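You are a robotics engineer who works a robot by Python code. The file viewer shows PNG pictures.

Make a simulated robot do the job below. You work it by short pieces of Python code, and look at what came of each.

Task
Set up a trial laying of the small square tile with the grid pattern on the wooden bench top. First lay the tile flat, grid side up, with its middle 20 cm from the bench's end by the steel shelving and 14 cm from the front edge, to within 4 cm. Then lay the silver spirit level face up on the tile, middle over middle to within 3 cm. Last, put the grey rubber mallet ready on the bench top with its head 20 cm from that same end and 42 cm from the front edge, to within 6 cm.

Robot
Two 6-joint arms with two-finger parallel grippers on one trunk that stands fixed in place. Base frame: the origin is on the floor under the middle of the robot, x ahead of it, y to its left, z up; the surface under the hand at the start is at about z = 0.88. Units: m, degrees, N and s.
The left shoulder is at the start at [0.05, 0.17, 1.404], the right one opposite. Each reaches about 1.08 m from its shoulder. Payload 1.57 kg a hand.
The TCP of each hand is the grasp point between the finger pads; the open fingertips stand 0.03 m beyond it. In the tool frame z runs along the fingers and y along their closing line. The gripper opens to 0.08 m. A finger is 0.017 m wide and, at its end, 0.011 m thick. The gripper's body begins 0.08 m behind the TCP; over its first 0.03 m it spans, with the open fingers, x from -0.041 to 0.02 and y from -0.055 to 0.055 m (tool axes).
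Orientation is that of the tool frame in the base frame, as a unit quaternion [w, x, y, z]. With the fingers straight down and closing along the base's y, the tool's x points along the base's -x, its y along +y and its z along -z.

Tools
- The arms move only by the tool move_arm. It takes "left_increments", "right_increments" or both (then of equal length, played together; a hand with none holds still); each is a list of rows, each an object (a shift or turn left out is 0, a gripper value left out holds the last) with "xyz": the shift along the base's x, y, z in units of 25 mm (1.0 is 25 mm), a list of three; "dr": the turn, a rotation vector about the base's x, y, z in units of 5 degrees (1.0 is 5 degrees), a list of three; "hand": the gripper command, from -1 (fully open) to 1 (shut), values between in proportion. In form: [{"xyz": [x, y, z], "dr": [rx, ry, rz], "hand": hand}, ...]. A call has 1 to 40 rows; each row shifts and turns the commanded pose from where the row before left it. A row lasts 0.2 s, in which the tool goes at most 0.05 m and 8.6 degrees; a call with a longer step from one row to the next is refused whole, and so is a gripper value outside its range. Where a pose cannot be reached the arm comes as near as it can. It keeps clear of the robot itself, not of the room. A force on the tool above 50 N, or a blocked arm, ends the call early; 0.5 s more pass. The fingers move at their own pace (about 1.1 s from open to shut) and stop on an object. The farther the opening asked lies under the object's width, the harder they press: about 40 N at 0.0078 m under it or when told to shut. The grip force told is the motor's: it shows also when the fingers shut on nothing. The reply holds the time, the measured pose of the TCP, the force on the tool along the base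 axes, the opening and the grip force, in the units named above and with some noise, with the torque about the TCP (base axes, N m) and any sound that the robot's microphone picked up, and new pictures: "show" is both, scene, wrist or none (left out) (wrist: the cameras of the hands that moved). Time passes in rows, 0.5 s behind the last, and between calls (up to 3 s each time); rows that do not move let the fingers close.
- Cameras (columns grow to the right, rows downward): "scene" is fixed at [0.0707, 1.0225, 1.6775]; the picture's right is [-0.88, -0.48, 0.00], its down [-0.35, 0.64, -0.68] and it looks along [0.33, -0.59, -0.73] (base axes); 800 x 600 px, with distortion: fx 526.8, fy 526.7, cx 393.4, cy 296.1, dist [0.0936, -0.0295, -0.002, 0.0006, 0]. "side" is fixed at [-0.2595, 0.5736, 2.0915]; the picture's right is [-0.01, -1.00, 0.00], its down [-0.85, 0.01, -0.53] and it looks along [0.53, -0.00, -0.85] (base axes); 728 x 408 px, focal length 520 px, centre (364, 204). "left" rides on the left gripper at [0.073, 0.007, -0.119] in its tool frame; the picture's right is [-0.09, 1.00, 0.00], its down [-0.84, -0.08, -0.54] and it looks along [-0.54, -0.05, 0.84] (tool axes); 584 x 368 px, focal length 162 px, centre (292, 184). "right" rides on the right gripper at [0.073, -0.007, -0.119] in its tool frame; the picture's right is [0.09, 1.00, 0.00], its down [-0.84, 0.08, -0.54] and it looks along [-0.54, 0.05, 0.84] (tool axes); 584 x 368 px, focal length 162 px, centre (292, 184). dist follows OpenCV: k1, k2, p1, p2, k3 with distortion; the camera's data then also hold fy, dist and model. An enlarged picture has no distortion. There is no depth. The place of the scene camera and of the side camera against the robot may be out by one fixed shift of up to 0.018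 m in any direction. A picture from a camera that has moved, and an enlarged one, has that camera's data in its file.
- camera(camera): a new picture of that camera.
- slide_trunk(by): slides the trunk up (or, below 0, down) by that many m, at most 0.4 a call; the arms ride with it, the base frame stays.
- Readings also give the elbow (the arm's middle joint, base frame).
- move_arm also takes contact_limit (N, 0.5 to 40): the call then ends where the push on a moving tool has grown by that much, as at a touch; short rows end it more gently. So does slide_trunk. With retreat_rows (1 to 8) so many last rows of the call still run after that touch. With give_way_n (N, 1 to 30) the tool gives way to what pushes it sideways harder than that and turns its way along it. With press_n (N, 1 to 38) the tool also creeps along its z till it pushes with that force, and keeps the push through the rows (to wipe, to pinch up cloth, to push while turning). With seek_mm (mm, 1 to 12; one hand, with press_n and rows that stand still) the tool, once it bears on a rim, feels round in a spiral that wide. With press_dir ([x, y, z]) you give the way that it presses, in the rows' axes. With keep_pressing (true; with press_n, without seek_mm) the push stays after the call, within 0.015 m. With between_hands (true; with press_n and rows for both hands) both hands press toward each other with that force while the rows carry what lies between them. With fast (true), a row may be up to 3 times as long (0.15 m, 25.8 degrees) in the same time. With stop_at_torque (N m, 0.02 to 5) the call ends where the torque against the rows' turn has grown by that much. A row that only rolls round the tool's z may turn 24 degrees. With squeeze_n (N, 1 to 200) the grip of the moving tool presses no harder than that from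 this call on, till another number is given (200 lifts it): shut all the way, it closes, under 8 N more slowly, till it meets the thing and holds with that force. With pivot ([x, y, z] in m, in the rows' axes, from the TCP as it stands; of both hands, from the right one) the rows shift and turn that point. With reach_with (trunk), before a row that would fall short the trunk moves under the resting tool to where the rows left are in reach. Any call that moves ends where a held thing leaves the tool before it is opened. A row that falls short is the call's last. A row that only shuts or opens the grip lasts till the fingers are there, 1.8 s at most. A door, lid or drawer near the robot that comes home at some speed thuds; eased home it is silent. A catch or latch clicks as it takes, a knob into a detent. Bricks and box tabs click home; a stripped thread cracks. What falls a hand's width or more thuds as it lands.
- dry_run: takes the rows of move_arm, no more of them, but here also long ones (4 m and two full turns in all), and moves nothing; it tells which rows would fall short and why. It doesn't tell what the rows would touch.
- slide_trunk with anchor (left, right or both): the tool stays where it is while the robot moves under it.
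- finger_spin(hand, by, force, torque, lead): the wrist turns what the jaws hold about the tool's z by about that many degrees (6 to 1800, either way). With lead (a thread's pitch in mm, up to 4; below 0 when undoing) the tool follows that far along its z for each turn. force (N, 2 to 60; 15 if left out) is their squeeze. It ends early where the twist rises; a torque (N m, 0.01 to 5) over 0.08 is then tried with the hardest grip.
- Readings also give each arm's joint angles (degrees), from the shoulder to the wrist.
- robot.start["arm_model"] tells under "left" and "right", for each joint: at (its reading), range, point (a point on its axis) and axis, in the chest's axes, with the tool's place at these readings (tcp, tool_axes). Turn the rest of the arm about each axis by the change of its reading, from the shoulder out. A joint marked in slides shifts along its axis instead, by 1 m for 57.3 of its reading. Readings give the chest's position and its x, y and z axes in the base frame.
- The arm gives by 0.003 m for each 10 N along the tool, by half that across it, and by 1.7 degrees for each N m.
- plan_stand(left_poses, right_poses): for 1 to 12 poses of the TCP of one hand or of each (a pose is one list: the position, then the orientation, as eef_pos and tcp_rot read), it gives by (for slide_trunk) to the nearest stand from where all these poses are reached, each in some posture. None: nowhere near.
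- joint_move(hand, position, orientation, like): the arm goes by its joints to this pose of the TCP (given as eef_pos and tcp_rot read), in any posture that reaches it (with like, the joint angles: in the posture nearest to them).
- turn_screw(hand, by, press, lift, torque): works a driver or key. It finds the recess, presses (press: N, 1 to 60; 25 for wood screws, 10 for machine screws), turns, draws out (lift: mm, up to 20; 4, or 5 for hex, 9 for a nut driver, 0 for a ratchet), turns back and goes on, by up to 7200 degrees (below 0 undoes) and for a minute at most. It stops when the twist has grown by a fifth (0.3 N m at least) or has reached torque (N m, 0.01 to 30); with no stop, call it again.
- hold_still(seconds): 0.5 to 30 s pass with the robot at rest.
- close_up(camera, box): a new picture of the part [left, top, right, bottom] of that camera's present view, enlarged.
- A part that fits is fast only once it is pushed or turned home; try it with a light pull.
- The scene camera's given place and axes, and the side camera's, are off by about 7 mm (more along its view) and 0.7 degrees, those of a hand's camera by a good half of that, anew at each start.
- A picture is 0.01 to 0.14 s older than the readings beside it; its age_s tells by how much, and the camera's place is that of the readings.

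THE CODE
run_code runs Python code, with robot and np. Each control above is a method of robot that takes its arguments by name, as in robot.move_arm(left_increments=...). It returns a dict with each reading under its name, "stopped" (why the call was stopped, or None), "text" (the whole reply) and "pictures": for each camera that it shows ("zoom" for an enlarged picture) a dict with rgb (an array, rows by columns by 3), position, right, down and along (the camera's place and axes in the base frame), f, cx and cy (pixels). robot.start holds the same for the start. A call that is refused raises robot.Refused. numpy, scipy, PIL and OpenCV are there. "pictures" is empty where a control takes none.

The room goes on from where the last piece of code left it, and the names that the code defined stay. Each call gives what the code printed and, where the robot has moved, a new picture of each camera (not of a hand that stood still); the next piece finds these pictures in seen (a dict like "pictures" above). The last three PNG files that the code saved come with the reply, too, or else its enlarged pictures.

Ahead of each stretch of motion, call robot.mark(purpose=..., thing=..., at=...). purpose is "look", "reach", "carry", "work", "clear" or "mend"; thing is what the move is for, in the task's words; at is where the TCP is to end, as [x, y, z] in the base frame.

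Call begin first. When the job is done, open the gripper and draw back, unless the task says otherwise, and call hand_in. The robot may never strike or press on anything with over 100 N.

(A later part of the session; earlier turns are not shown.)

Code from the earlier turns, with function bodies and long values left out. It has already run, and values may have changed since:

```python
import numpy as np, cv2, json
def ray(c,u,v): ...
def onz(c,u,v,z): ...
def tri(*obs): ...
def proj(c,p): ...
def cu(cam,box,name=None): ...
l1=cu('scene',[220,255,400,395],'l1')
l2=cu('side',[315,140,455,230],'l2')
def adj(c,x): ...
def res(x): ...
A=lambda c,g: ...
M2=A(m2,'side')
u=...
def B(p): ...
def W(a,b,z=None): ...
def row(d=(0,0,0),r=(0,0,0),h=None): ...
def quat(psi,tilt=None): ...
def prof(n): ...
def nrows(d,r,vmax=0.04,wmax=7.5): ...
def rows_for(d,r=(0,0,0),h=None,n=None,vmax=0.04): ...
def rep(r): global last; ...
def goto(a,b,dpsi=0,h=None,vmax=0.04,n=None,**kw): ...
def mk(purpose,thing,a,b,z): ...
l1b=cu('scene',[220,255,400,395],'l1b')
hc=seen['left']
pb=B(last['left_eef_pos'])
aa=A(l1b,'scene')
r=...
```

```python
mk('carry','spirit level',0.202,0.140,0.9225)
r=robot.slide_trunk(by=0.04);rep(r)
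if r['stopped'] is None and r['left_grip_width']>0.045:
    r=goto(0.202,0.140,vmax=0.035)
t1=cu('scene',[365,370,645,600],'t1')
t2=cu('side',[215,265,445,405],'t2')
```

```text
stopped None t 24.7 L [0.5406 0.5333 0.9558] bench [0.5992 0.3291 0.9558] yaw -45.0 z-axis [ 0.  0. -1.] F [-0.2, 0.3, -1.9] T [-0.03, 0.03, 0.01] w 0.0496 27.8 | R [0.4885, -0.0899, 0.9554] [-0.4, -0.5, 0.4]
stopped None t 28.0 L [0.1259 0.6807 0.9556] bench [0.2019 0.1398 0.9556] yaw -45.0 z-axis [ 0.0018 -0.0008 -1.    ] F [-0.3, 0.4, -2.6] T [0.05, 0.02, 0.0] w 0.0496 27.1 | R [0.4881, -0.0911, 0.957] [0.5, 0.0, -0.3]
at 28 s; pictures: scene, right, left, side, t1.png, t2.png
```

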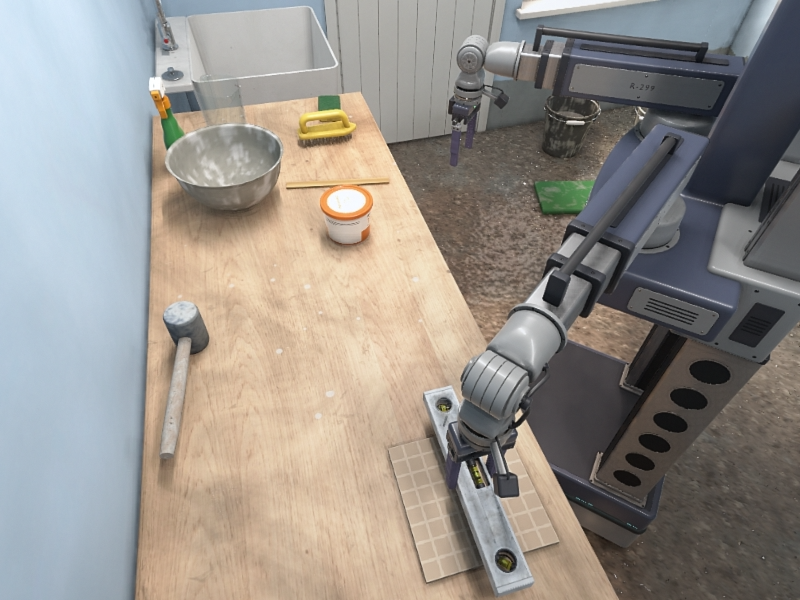

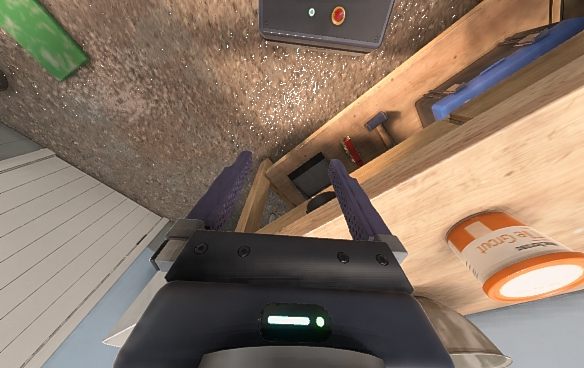

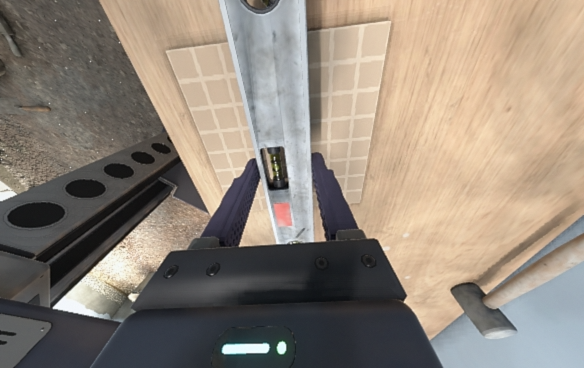

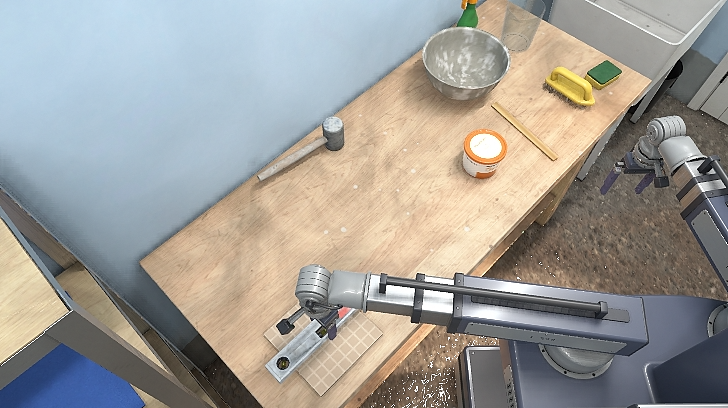

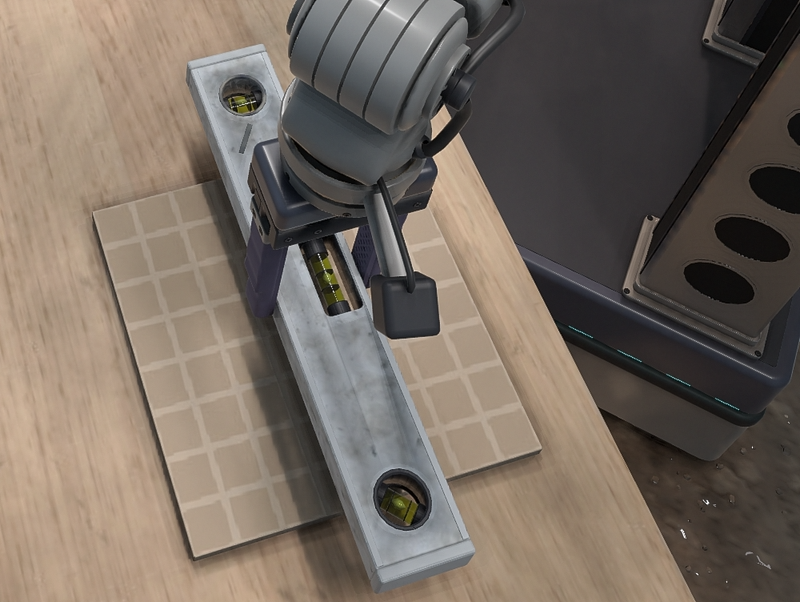

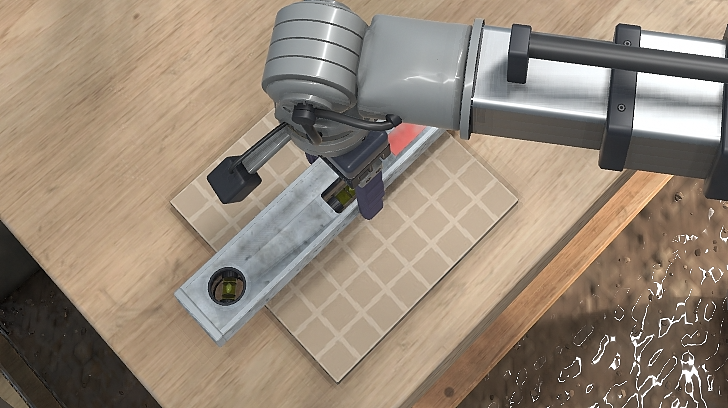

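```python
aa=A(t1,'scene');zl=0.9026+0.0397
cs=[B(onz(aa,*uv,zl)) for uv in [(187,62),(264,44),(475,548),(377,576)]];print(cs,np.mean(cs,0))
r=robot.slide_trunk(by=-0.0343,contact_limit=3);rep(r)
```

```text
[array([0.3543, 0.1649, 0.9423]), array([0.3538, 0.1152, 0.9423]), array([0.0583, 0.1158, 0.9423]), array([0.0599, 0.166 , 0.9423])] [0.2066 0.1405 0.9423]
stopped the force on the tool changed by as much as was asked; the commanded pose is now the measured one t 30.7 L [0.1265 0.6807 0.9253] bench [0.2023 0.1402 0.9253] yaw -45.0 z-axis [ 0.0037 -0.0015 -1.    ] F [1.4, 0.0, -0.8] T [0.01, 0.0, 0.01] w 0.0496 27.7 | R [0.4866, -0.0898, 0.925] [-0.4, 0.5, 1.0]
at 31 s; pictures: scene, right, left, side
```

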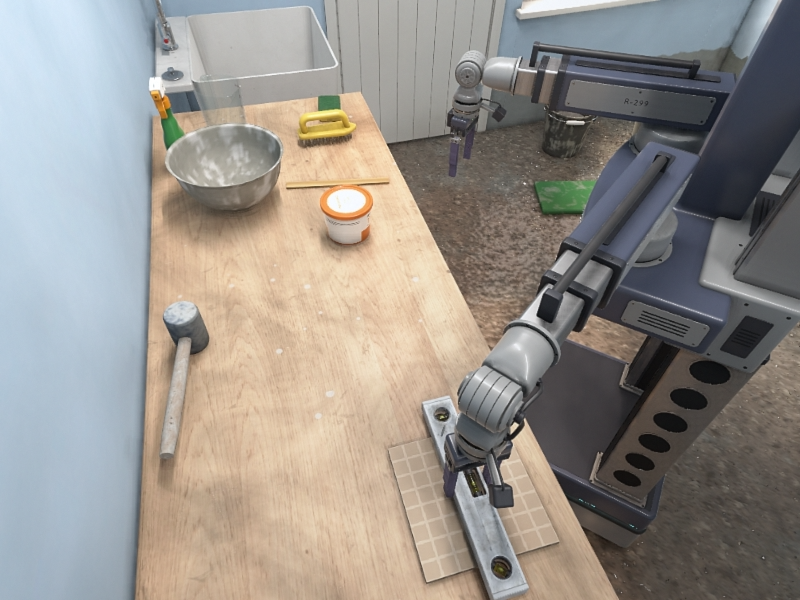

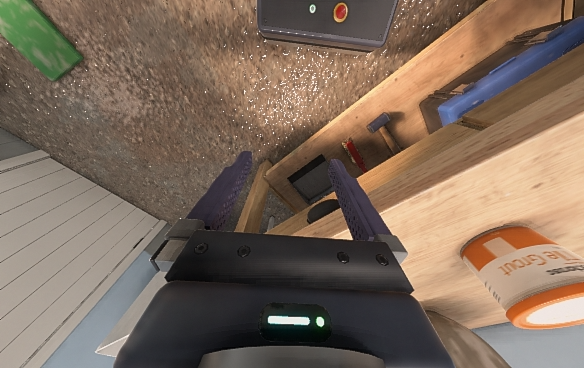

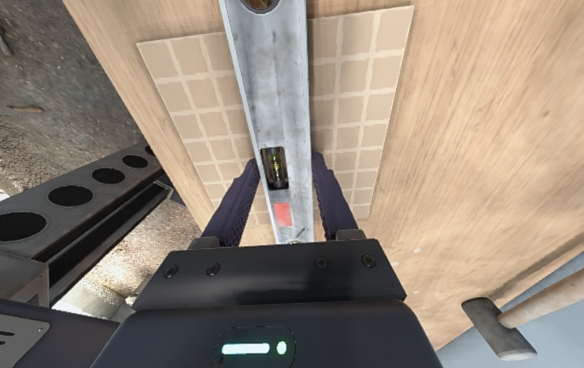

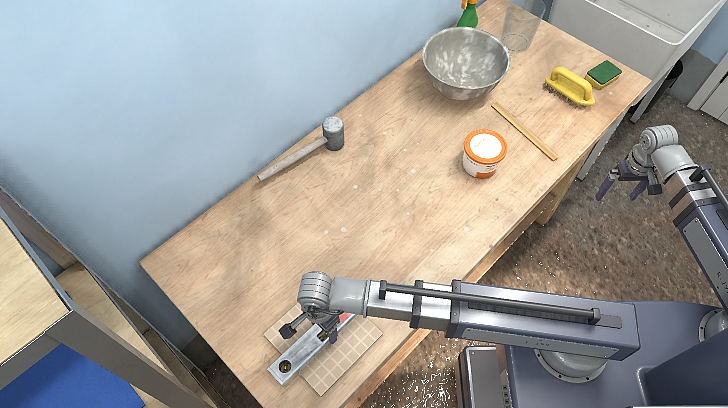

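```python
t1=cu('scene',[400,500,580,600],'t1')
t2=cu('side',[250,320,360,400],'t2')
```

```text
at 31 s; pictures: t1.png, t2.png
```

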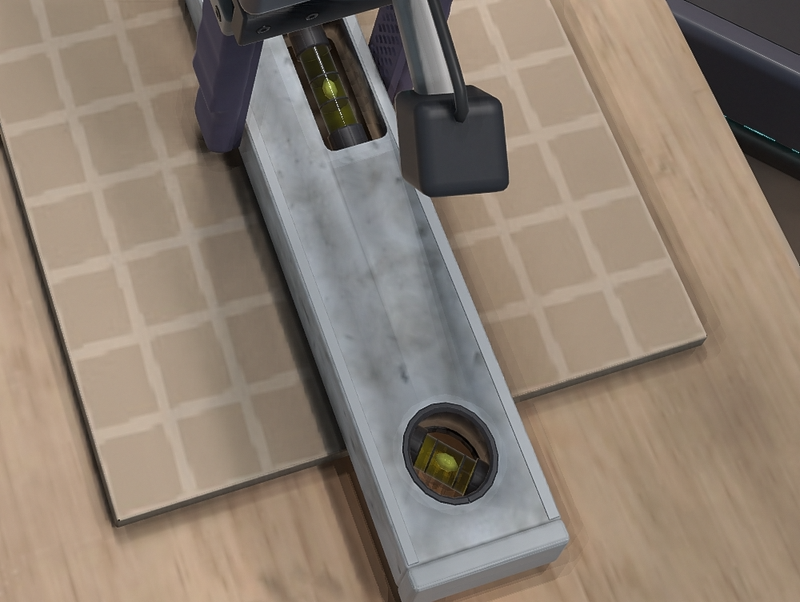

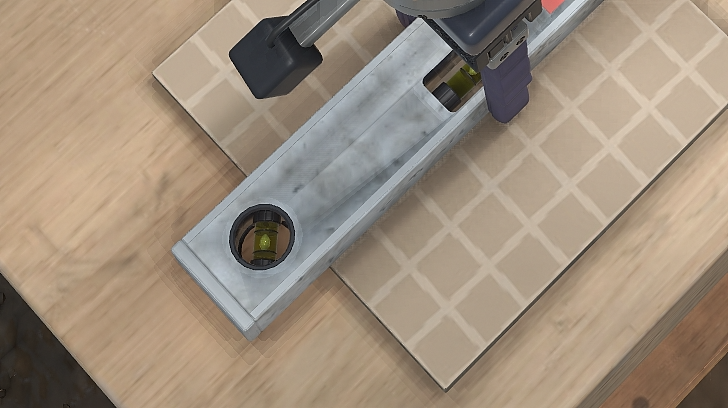

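```python
g1=A(t1,'scene');g2=A(t2,'side')
print('ring',B(tri((g1,450,452),(g2,263,236))[0]),'tile',B(tri((g1,116,519),(g2,153,73))[0]),B(tri((g1,705,338),(g2,446,388))[0]))
print('ring at start',B(tri((A(l1,'scene'),405,476),(A(l2,'side'),214,311))[0]), 'spot',B(tri((A(l1,'scene'),266,412),(A(l2,'side'),230,212))[0]))
```

```text
ring [0.0895 0.1404 0.9088] tile [0.1045 0.2396 0.8847] [0.1043 0.0418 0.8843]
ring at start [0.4842 0.3299 0.9016] spot [0.5488 0.3823 0.8815]
at 31 s; pictures: none, as the robot has not moved
```

```python
r=robot.slide_trunk(by=-0.003,contact_limit=6);rep(r)
```

```text
stopped the force on the tool changed by as much as was asked; the commanded pose is now the measured one t 31.6 L [0.1265 0.6809 0.9252] bench [0.2022 0.1404 0.9252] yaw -45.0 z-axis [ 0.0026  0.0011 -1.    ] F [-0.2, 0.1, -1.7] T [-0.02, 0.0, -0.02] w 0.0496 27.9 | R [0.4864, -0.0895, 0.9249] [-0.1, -0.6, 0.5]
at 32 s; pictures: scene, side
```

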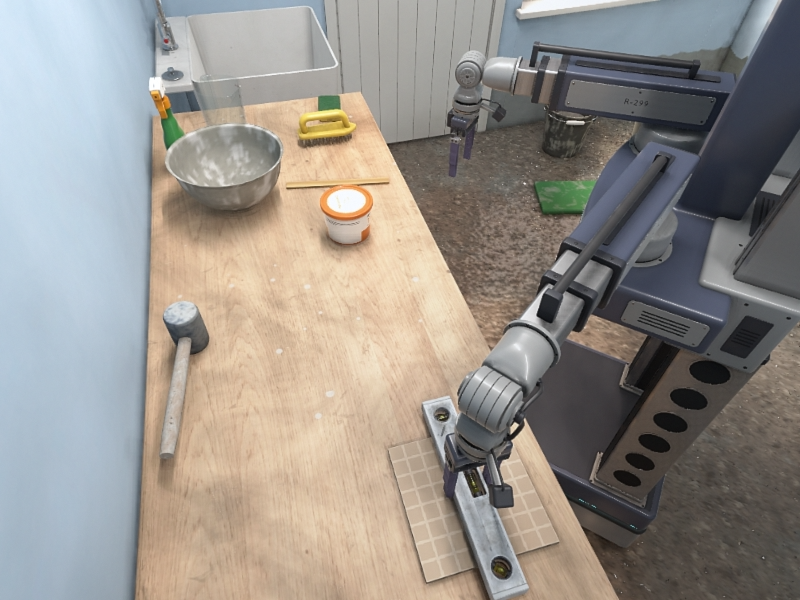

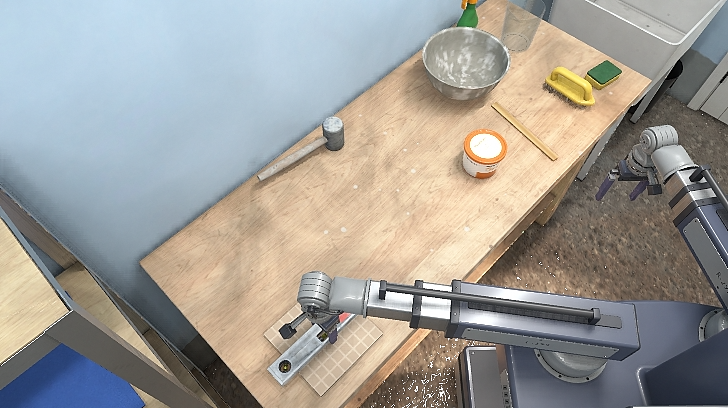

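```python
mk('clear','spirit level',0.202,0.140,1.025)
r=robot.move_arm(left_increments=[row(h=-1)]);rep(r)
if r['left_grip_width']>0.07:
    r=robot.slide_trunk(by=0.10);rep(r)
aa=A(l1b,'scene')
print('rail ends',B(onz(aa,180,50,0.9584+0.09)),B(onz(aa,462,40,0.9584+0.09)))
print('head width',B(onz(M2,415,100,0.962)),B(onz(M2,501,100,0.962)),np.linalg.norm(onz(M2,415,100,0.962)-onz(M2,501,100,0.962)))
m1b=cu('scene',[90,290,320,470],'m1b')
```

```text
stopped None t 32.6 L [0.1261 0.6812 0.9256] bench [0.2017 0.1403 0.9256] yaw -45.0 z-axis [ 0.0018 -0.0008 -1.    ] F [-0.4, 1.1, -0.2] T [-0.03, 0.0, -0.02] w 0.0795 0.0 | R [0.4866, -0.09, 0.9251] [-0.8, -0.5, -0.3]
stopped None t 34.3 L [0.1267 0.6815 1.0234] bench [0.2019 0.1409 1.0234] yaw -45.0 z-axis [ 0.0018 -0.0008 -1.    ] F [0.0, 0.1, 0.7] T [0.0, -0.02, 0.0] w 0.0795 0.0 | R [0.4871, -0.0915, 1.0251] [-0.3, 0.1, 0.4]
rail ends [0.6065 0.3834 1.0484] [0.582  0.2739 1.0484]
head width [0.5941 0.5569 0.962 ] [0.6355 0.515  0.962 ] 0.05890681480910378
at 34 s; pictures: scene, right, left, side, m1b.png
```

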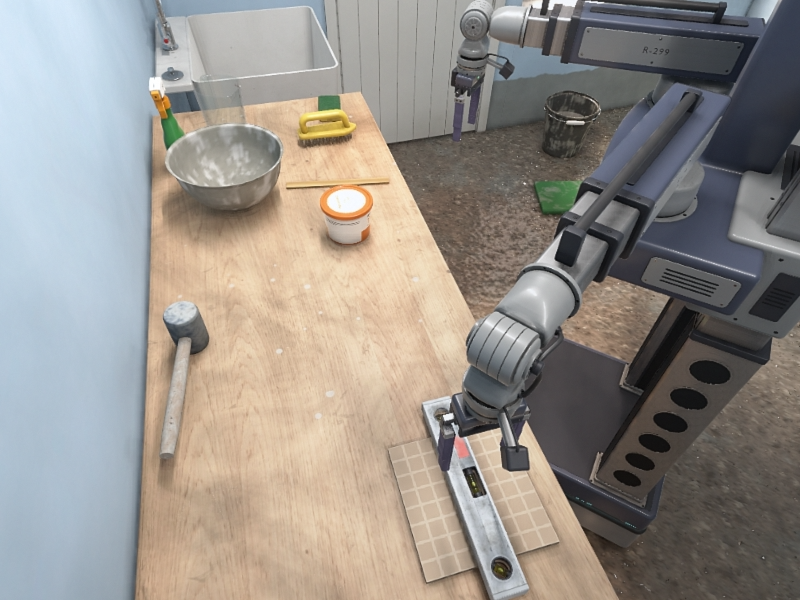

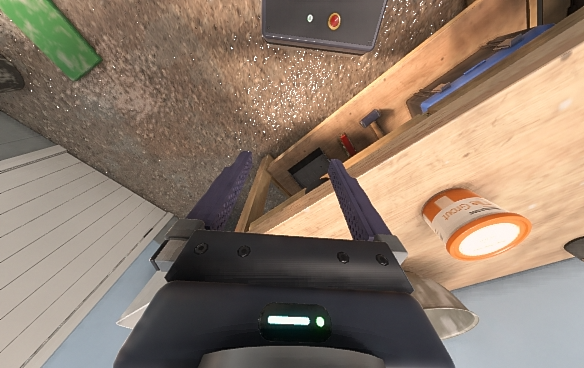

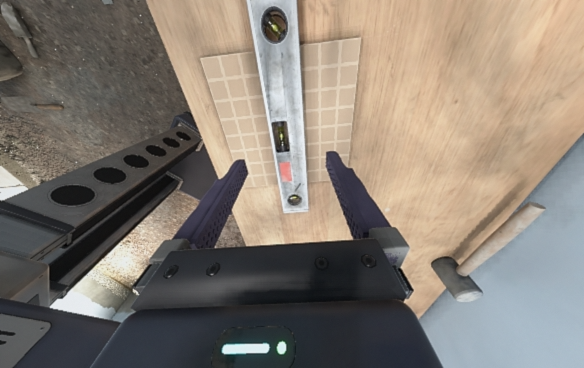

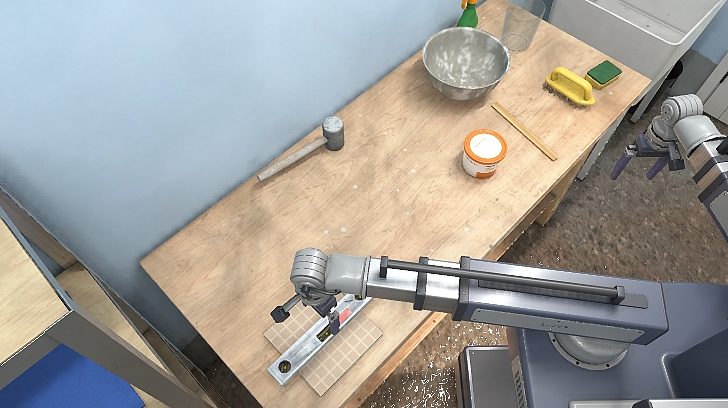

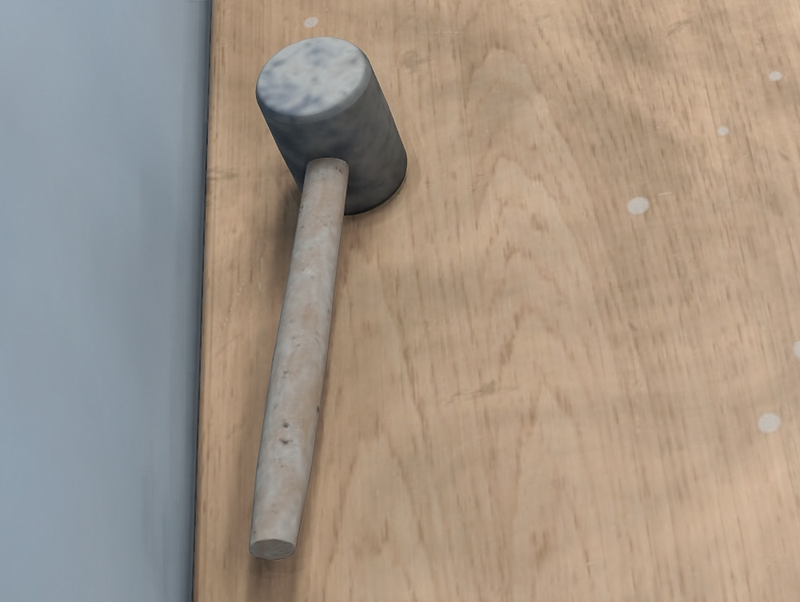

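```python
mk('reach','rubber mallet',0.610,0.533,0.943)
r=goto(0.610,0.533,dpsi=-5)
m1b=cu('scene',[70,200,290,370],'m1b')
m2b=cu('side',[260,60,400,170],'m2b')
```

```text
stopped None t 38.0 L [0.695  0.668  1.0244] bench [0.613  0.5335 1.0244] yaw -49.9 z-axis [-0.0001  0.0045 -1.    ] F [-0.1, -0.4, -0.2] T [-0.01, 0.0, -0.01] w 0.0795 0.1 | R [0.4893, -0.0904, 1.0248] [-0.5, 0.0, -0.2]
at 38 s; pictures: scene, left, side, m1b.png, m2b.png
```

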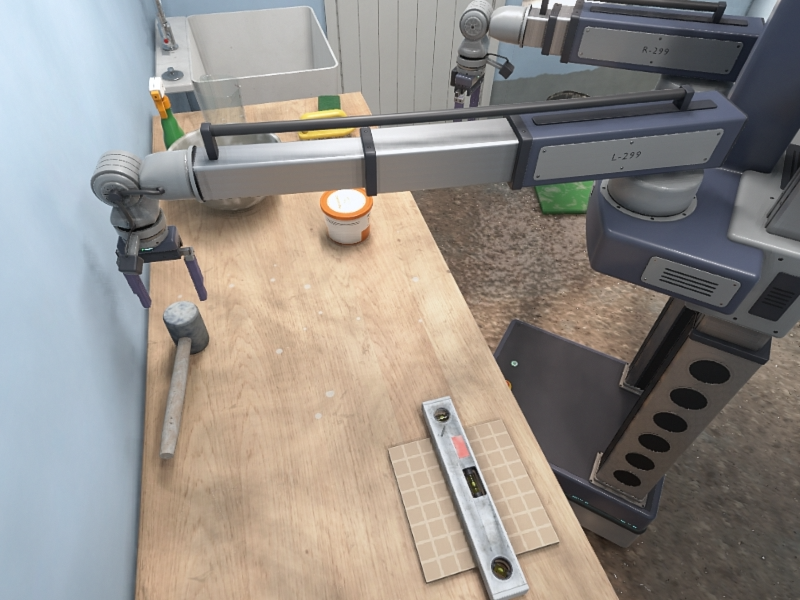

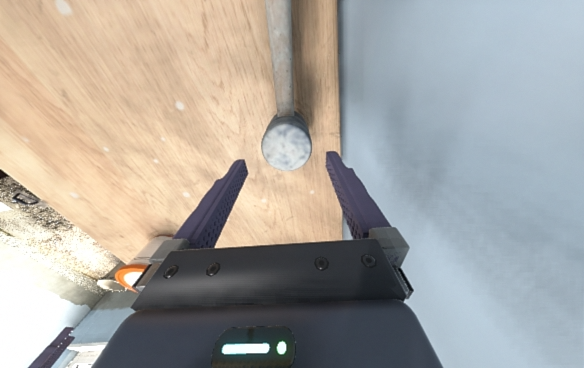

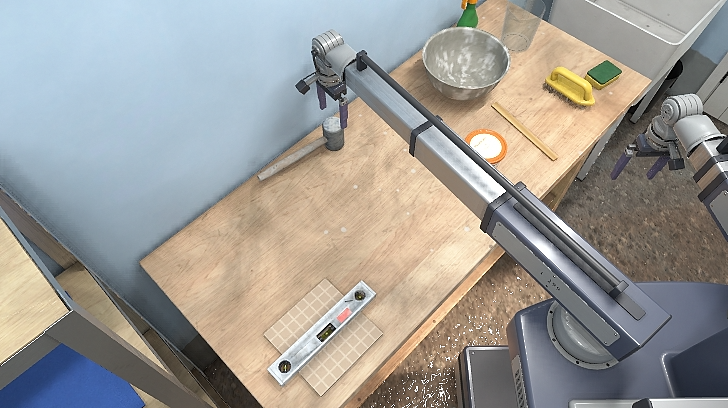

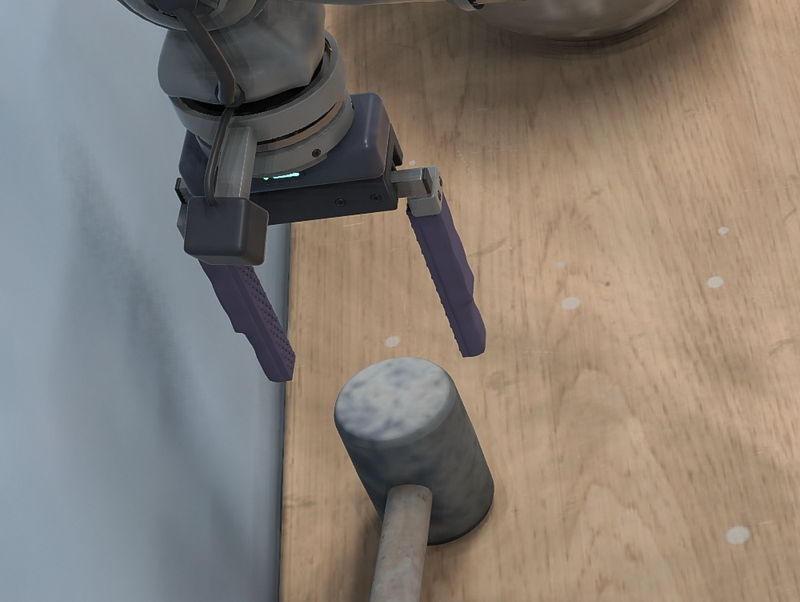

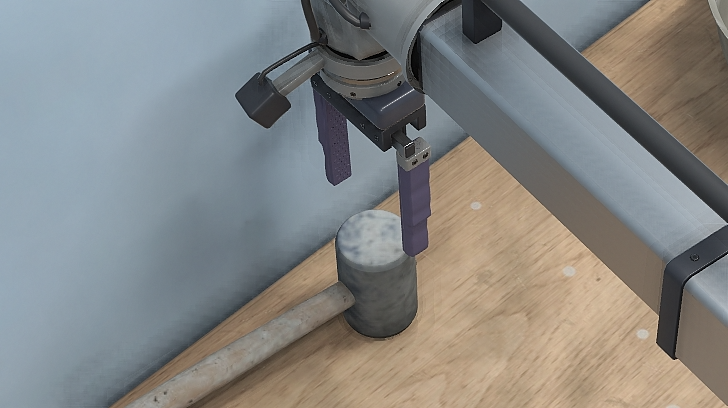

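```python
g1=A(m1b,'scene');g2=A(m2b,'side')
pa=tri((g1,292,379),(g2,334,185))[0];pb_=tri((g1,464,356),(g2,404,251))[0]
print('pad corners',B(pa),B(pb_),'mid',B((pa+pb_)/2))
print('top',B(tri((g1,392,395),(g2,373,237))[0]))
hc=seen['left'];print('hand cam top',B(onz(hc,287,147,0.968)))
p=np.array(last['left_eef_pos']);
print('tips by hand cam',B(onz(hc,245,160,p[2]-0.03)),B(onz(hc,327,152,p[2]-0.03)))
```

```text
pad corners [0.6098 0.5725 0.9971] [0.6041 0.4917 0.9952] mid [0.607  0.5321 0.9961]
top [0.6097 0.5322 0.9723]
hand cam top [0.6012 0.5298 0.968 ]
tips by hand cam [0.5979 0.4884 0.9944] [0.6038 0.5694 0.9944]
at 38 s; pictures: none, as the robot has not moved
```

```python
r=robot.slide_trunk(by=-0.080);rep(r)
if r['stopped'] is None:
    d=np.r_[-0.004*u,0]
    r=robot.move_arm(left_increments=[row(d,h=-0.7),row(h=1)],squeeze_n=45);rep(r)
m1b=cu('scene',[90,250,320,470],'m1b')
```

```text
stopped None t 39.5 L [0.6951 0.6684 0.9446] bench [0.6128 0.5339 0.9446] yaw -49.9 z-axis [-0.0001  0.0045 -1.    ] F [-0.3, 0.9, -0.2] T [0.03, -0.01, 0.01] w 0.0795 0.1 | R [0.4887, -0.0912, 0.9444] [-0.5, 0.2, 0.2]
stopped None t 41.1 L [0.6916 0.6717 0.9439] bench [0.608  0.5337 0.9439] yaw -50.0 z-axis [-0.001   0.0027 -1.    ] F [0.2, 1.7, 0.6] T [0.04, 0.03, -0.04] w 0.0578 40.0 | R [0.4888, -0.091, 0.9443] [0.1, 0.5, -0.9]
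at 41 s; pictures: scene, right, left, side, m1b.png
```

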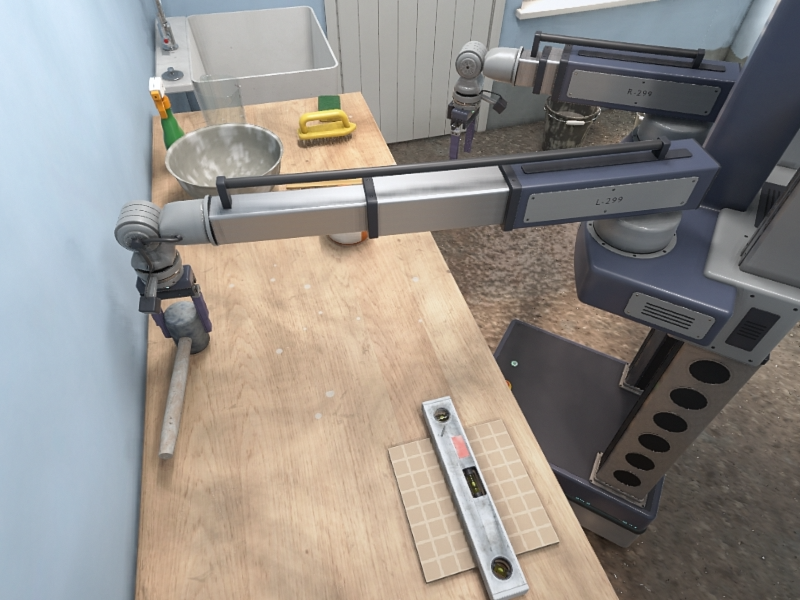

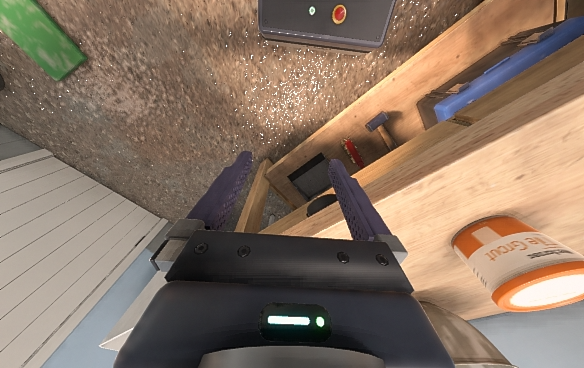

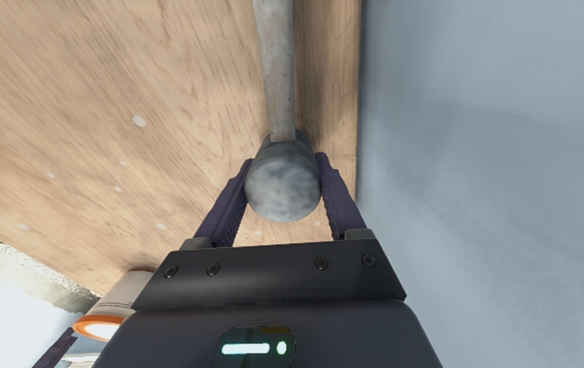

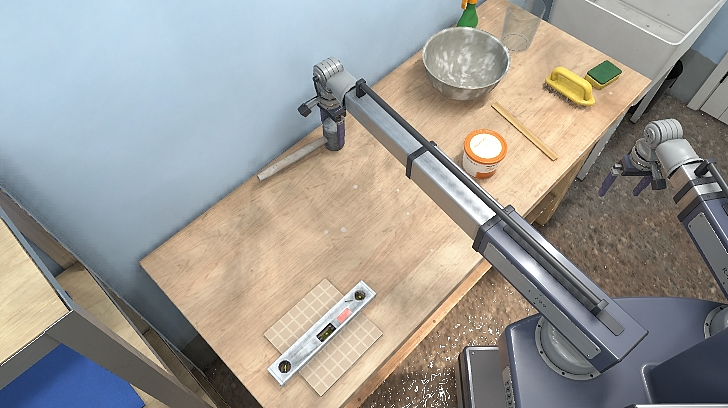

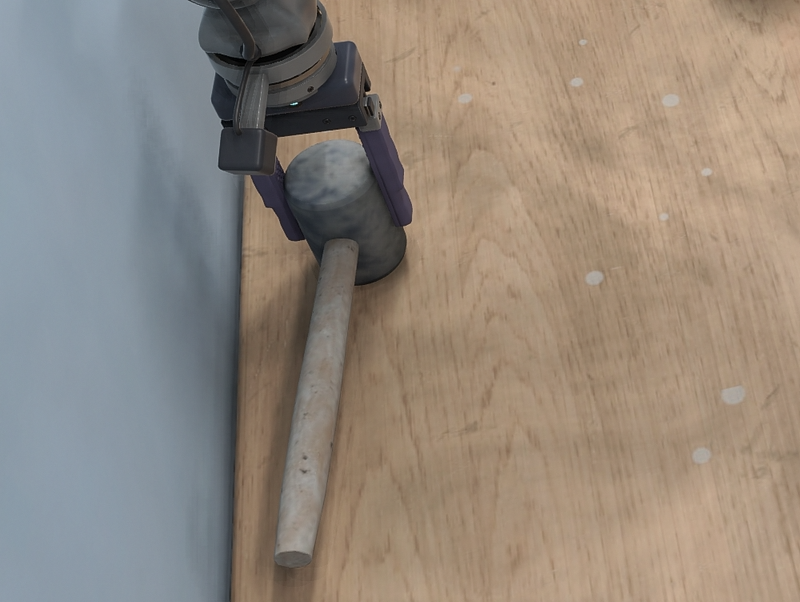

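```python
mk('carry','rubber mallet',0.199,0.420,0.944)
r=robot.slide_trunk(by=0.03);rep(r)
if r['stopped'] is None and r['left_grip_width']>0.054:
    r=goto(0.199,0.420,dpsi=50,vmax=0.032)
t1=cu('scene',[120,330,480,600],'t1')
t2=cu('side',[130,200,400,408],'t2')
```

```text
stopped None t 42.1 L [0.6925 0.6712 0.9738] bench [0.609  0.534  0.9738] yaw -49.8 z-axis [ 0.0018 -0.0008 -1.    ] F [0.0, -0.2, -4.2] T [-0.07, -0.07, 0.0] w 0.0578 39.8 | R [0.4895, -0.0908, 0.9747] [0.0, -0.2, 0.3]
stopped None t 45.6 L [0.3212 0.8812 0.9727] bench [0.198  0.4197 0.9727] yaw 0.1 z-axis [ 0.006  0.    -1.   ] F [0.1, 0.1, -3.1] T [0.01, -0.12, 0.03] w 0.0578 39.9 | R [0.4884, -0.0904, 0.9753] [0.6, -0.2, 1.7]
at 46 s; pictures: scene, right, left, side, t1.png, t2.png
```

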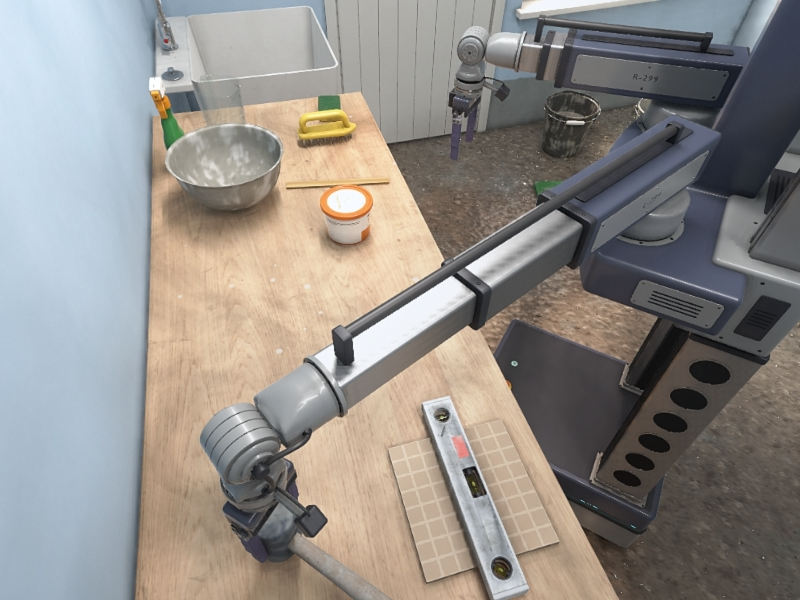

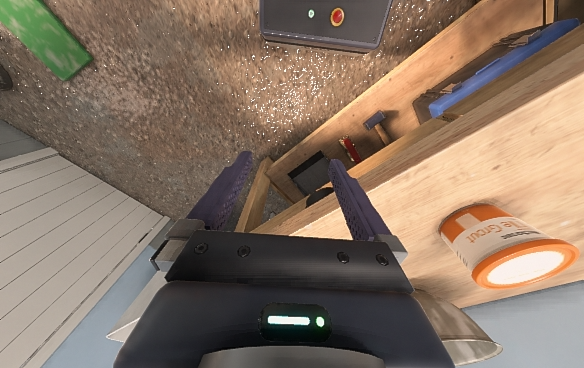

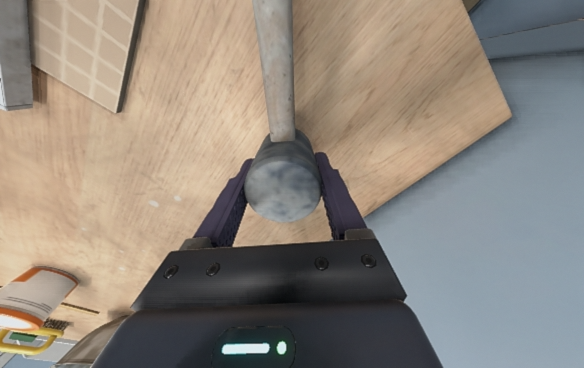

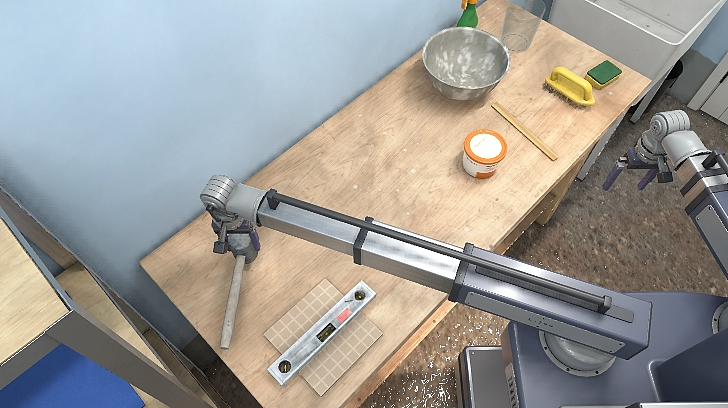

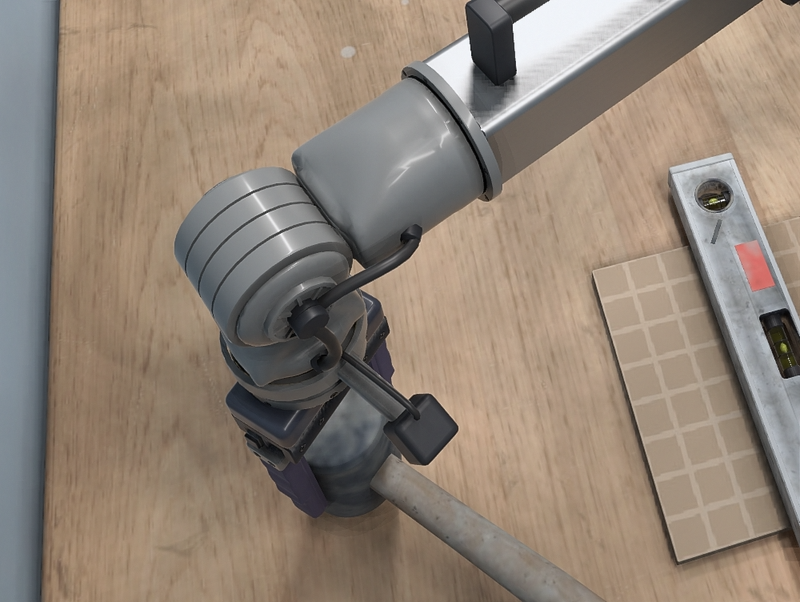

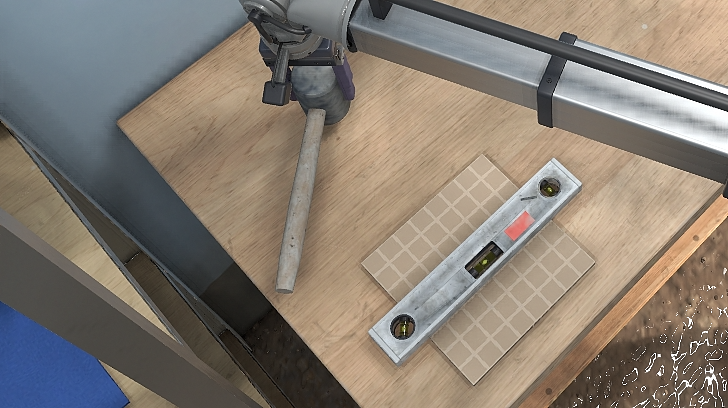

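```python
r=robot.slide_trunk(by=-0.031,contact_limit=5);rep(r)
t1=cu('scene',[200,460,420,600],'t1')
t2=cu('side',[170,220,330,360],'t2')
```

```text
stopped None t 48.0 L [0.3227 0.8801 0.9439] bench [0.1999 0.42   0.9439] yaw 0.1 z-axis [ 0.006  0.    -1.   ] F [-0.1, 0.2, -4.5] T [-0.01, -0.06, -0.04] w 0.0578 40.2 | R [0.489, -0.0891, 0.9448] [-0.2, 0.2, -0.7]
at 48 s; pictures: scene, right, left, side, t1.png, t2.png
```

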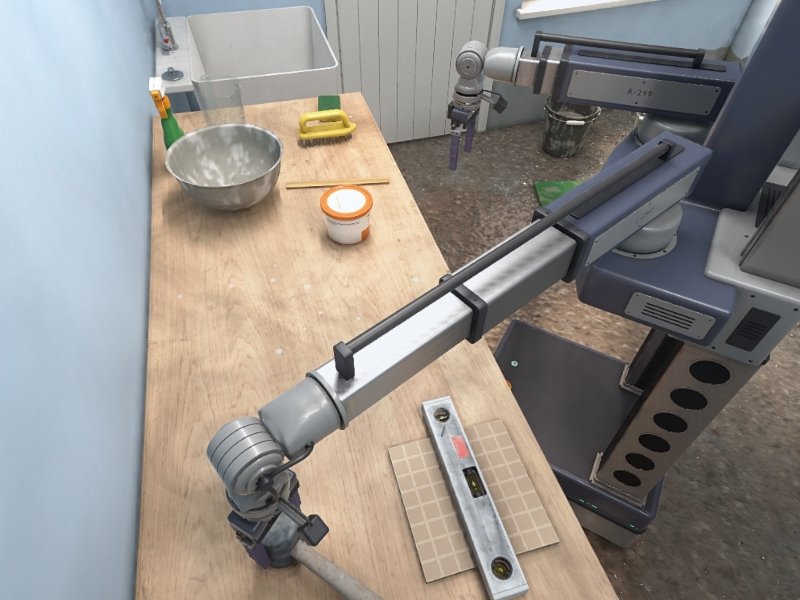

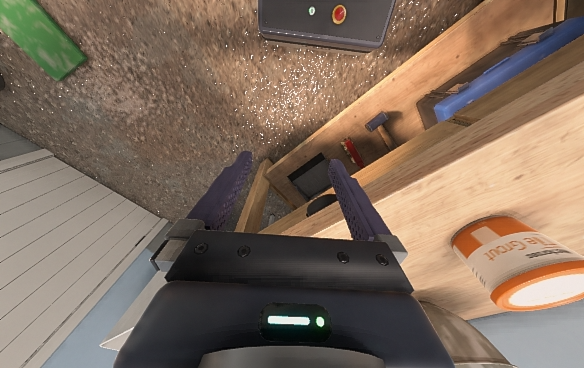

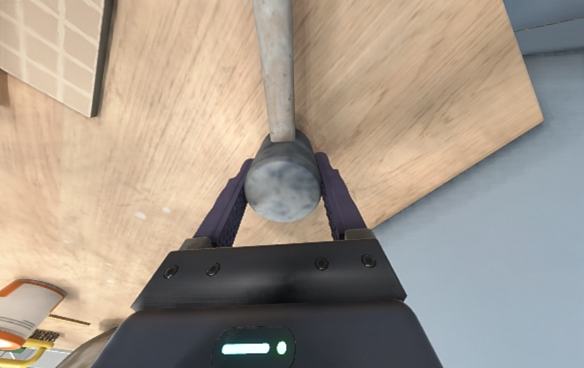

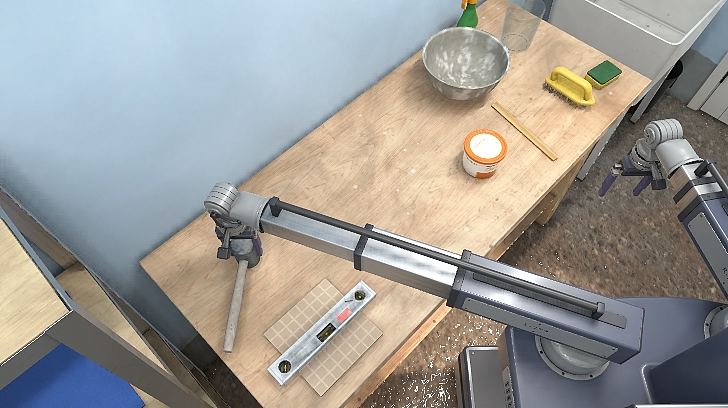

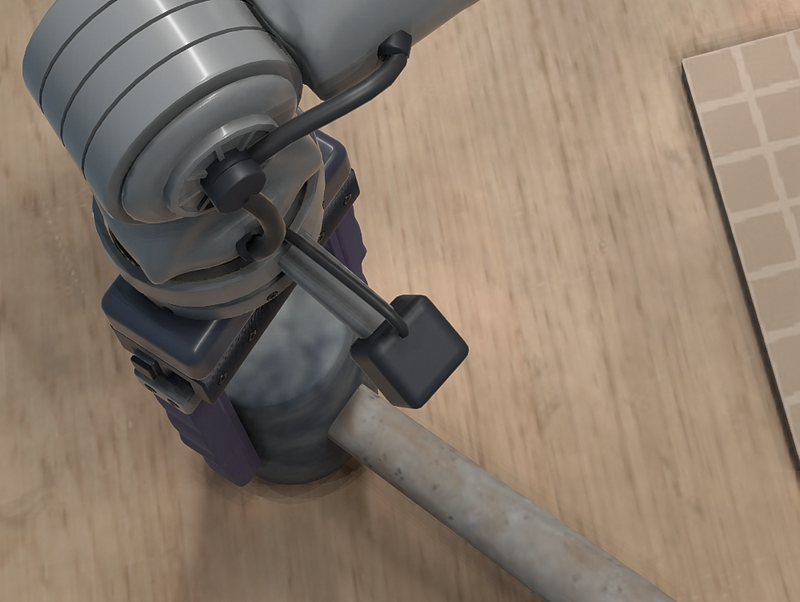

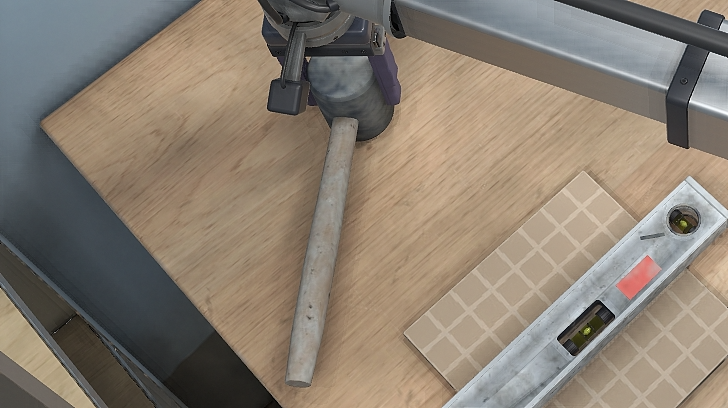

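```python
r=robot.slide_trunk(by=-0.002,contact_limit=6);rep(r)
```

```text
stopped the force on the tool changed by as much as was asked; the commanded pose is now the measured one t 48.9 L [0.323  0.8804 0.9441] bench [0.1999 0.4204 0.9441] yaw 0.1 z-axis [ 0.006  0.    -1.   ] F [-0.1, -1.1, -3.6] T [0.03, -0.12, -0.01] w 0.0578 39.6 | R [0.4892, -0.089, 0.9451] [-1.0, -0.5, 0.1]
at 49 s; pictures: scene, side
```

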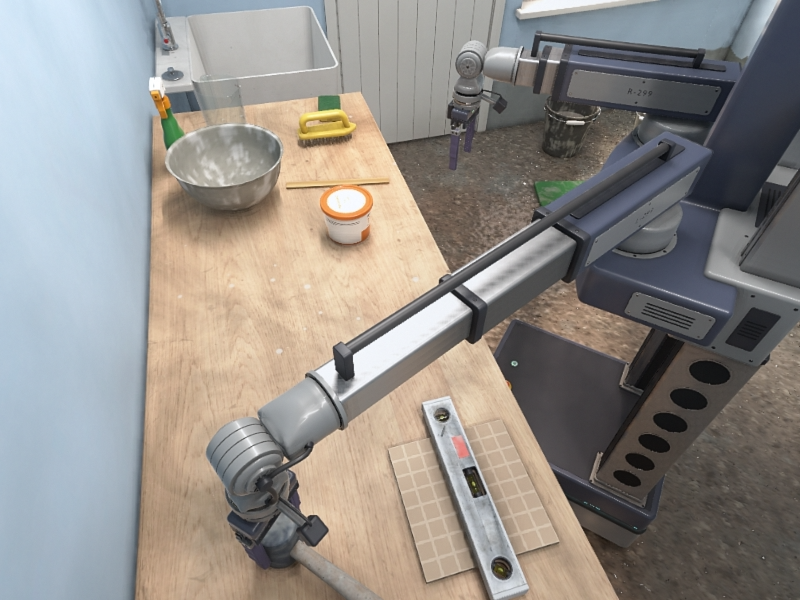

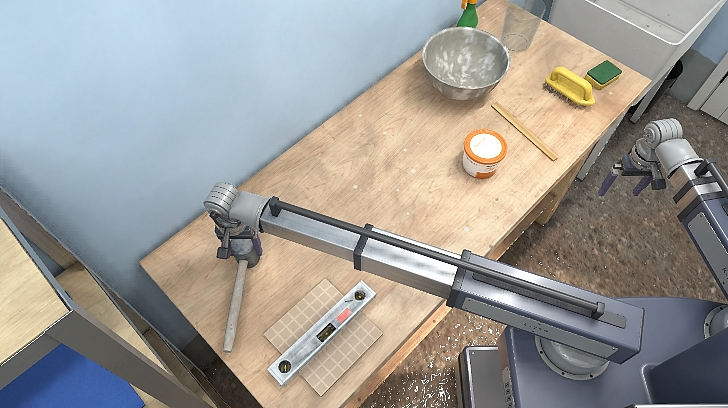

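```python
mk('clear','rubber mallet',0.200,0.420,1.124)
r=robot.move_arm(left_increments=[row(h=-1)]);rep(r)
if r['left_grip_width']>0.075:
    r=robot.slide_trunk(by=0.18);rep(r)
t1=cu('scene',[200,370,600,600],'t1')
t2=cu('side',[130,200,400,408],'t2')
```

```text
stopped None t 50.0 L [0.3225 0.8798 0.9444] bench [0.2    0.4196 0.9444] yaw 0.1 z-axis [ 0.006  0.    -1.   ] F [0.4, -0.3, 1.2] T [0.01, 0.03, 0.04] w 0.0794 0.1 | R [0.4889, -0.0892, 0.9449] [0.5, -0.8, -0.3]
stopped None t 52.4 L [0.3217 0.881  1.1252] bench [0.1985 0.4199 1.1252] yaw 0.1 z-axis [ 0.006  0.    -1.   ] F [-0.5, 0.3, 0.2] T [0.02, -0.01, -0.05] w 0.0794 0.0 | R [0.4868, -0.0905, 1.1268] [0.2, -0.7, 0.7]
at 52 s; pictures: scene, right, left, side, t1.png, t2.png
```

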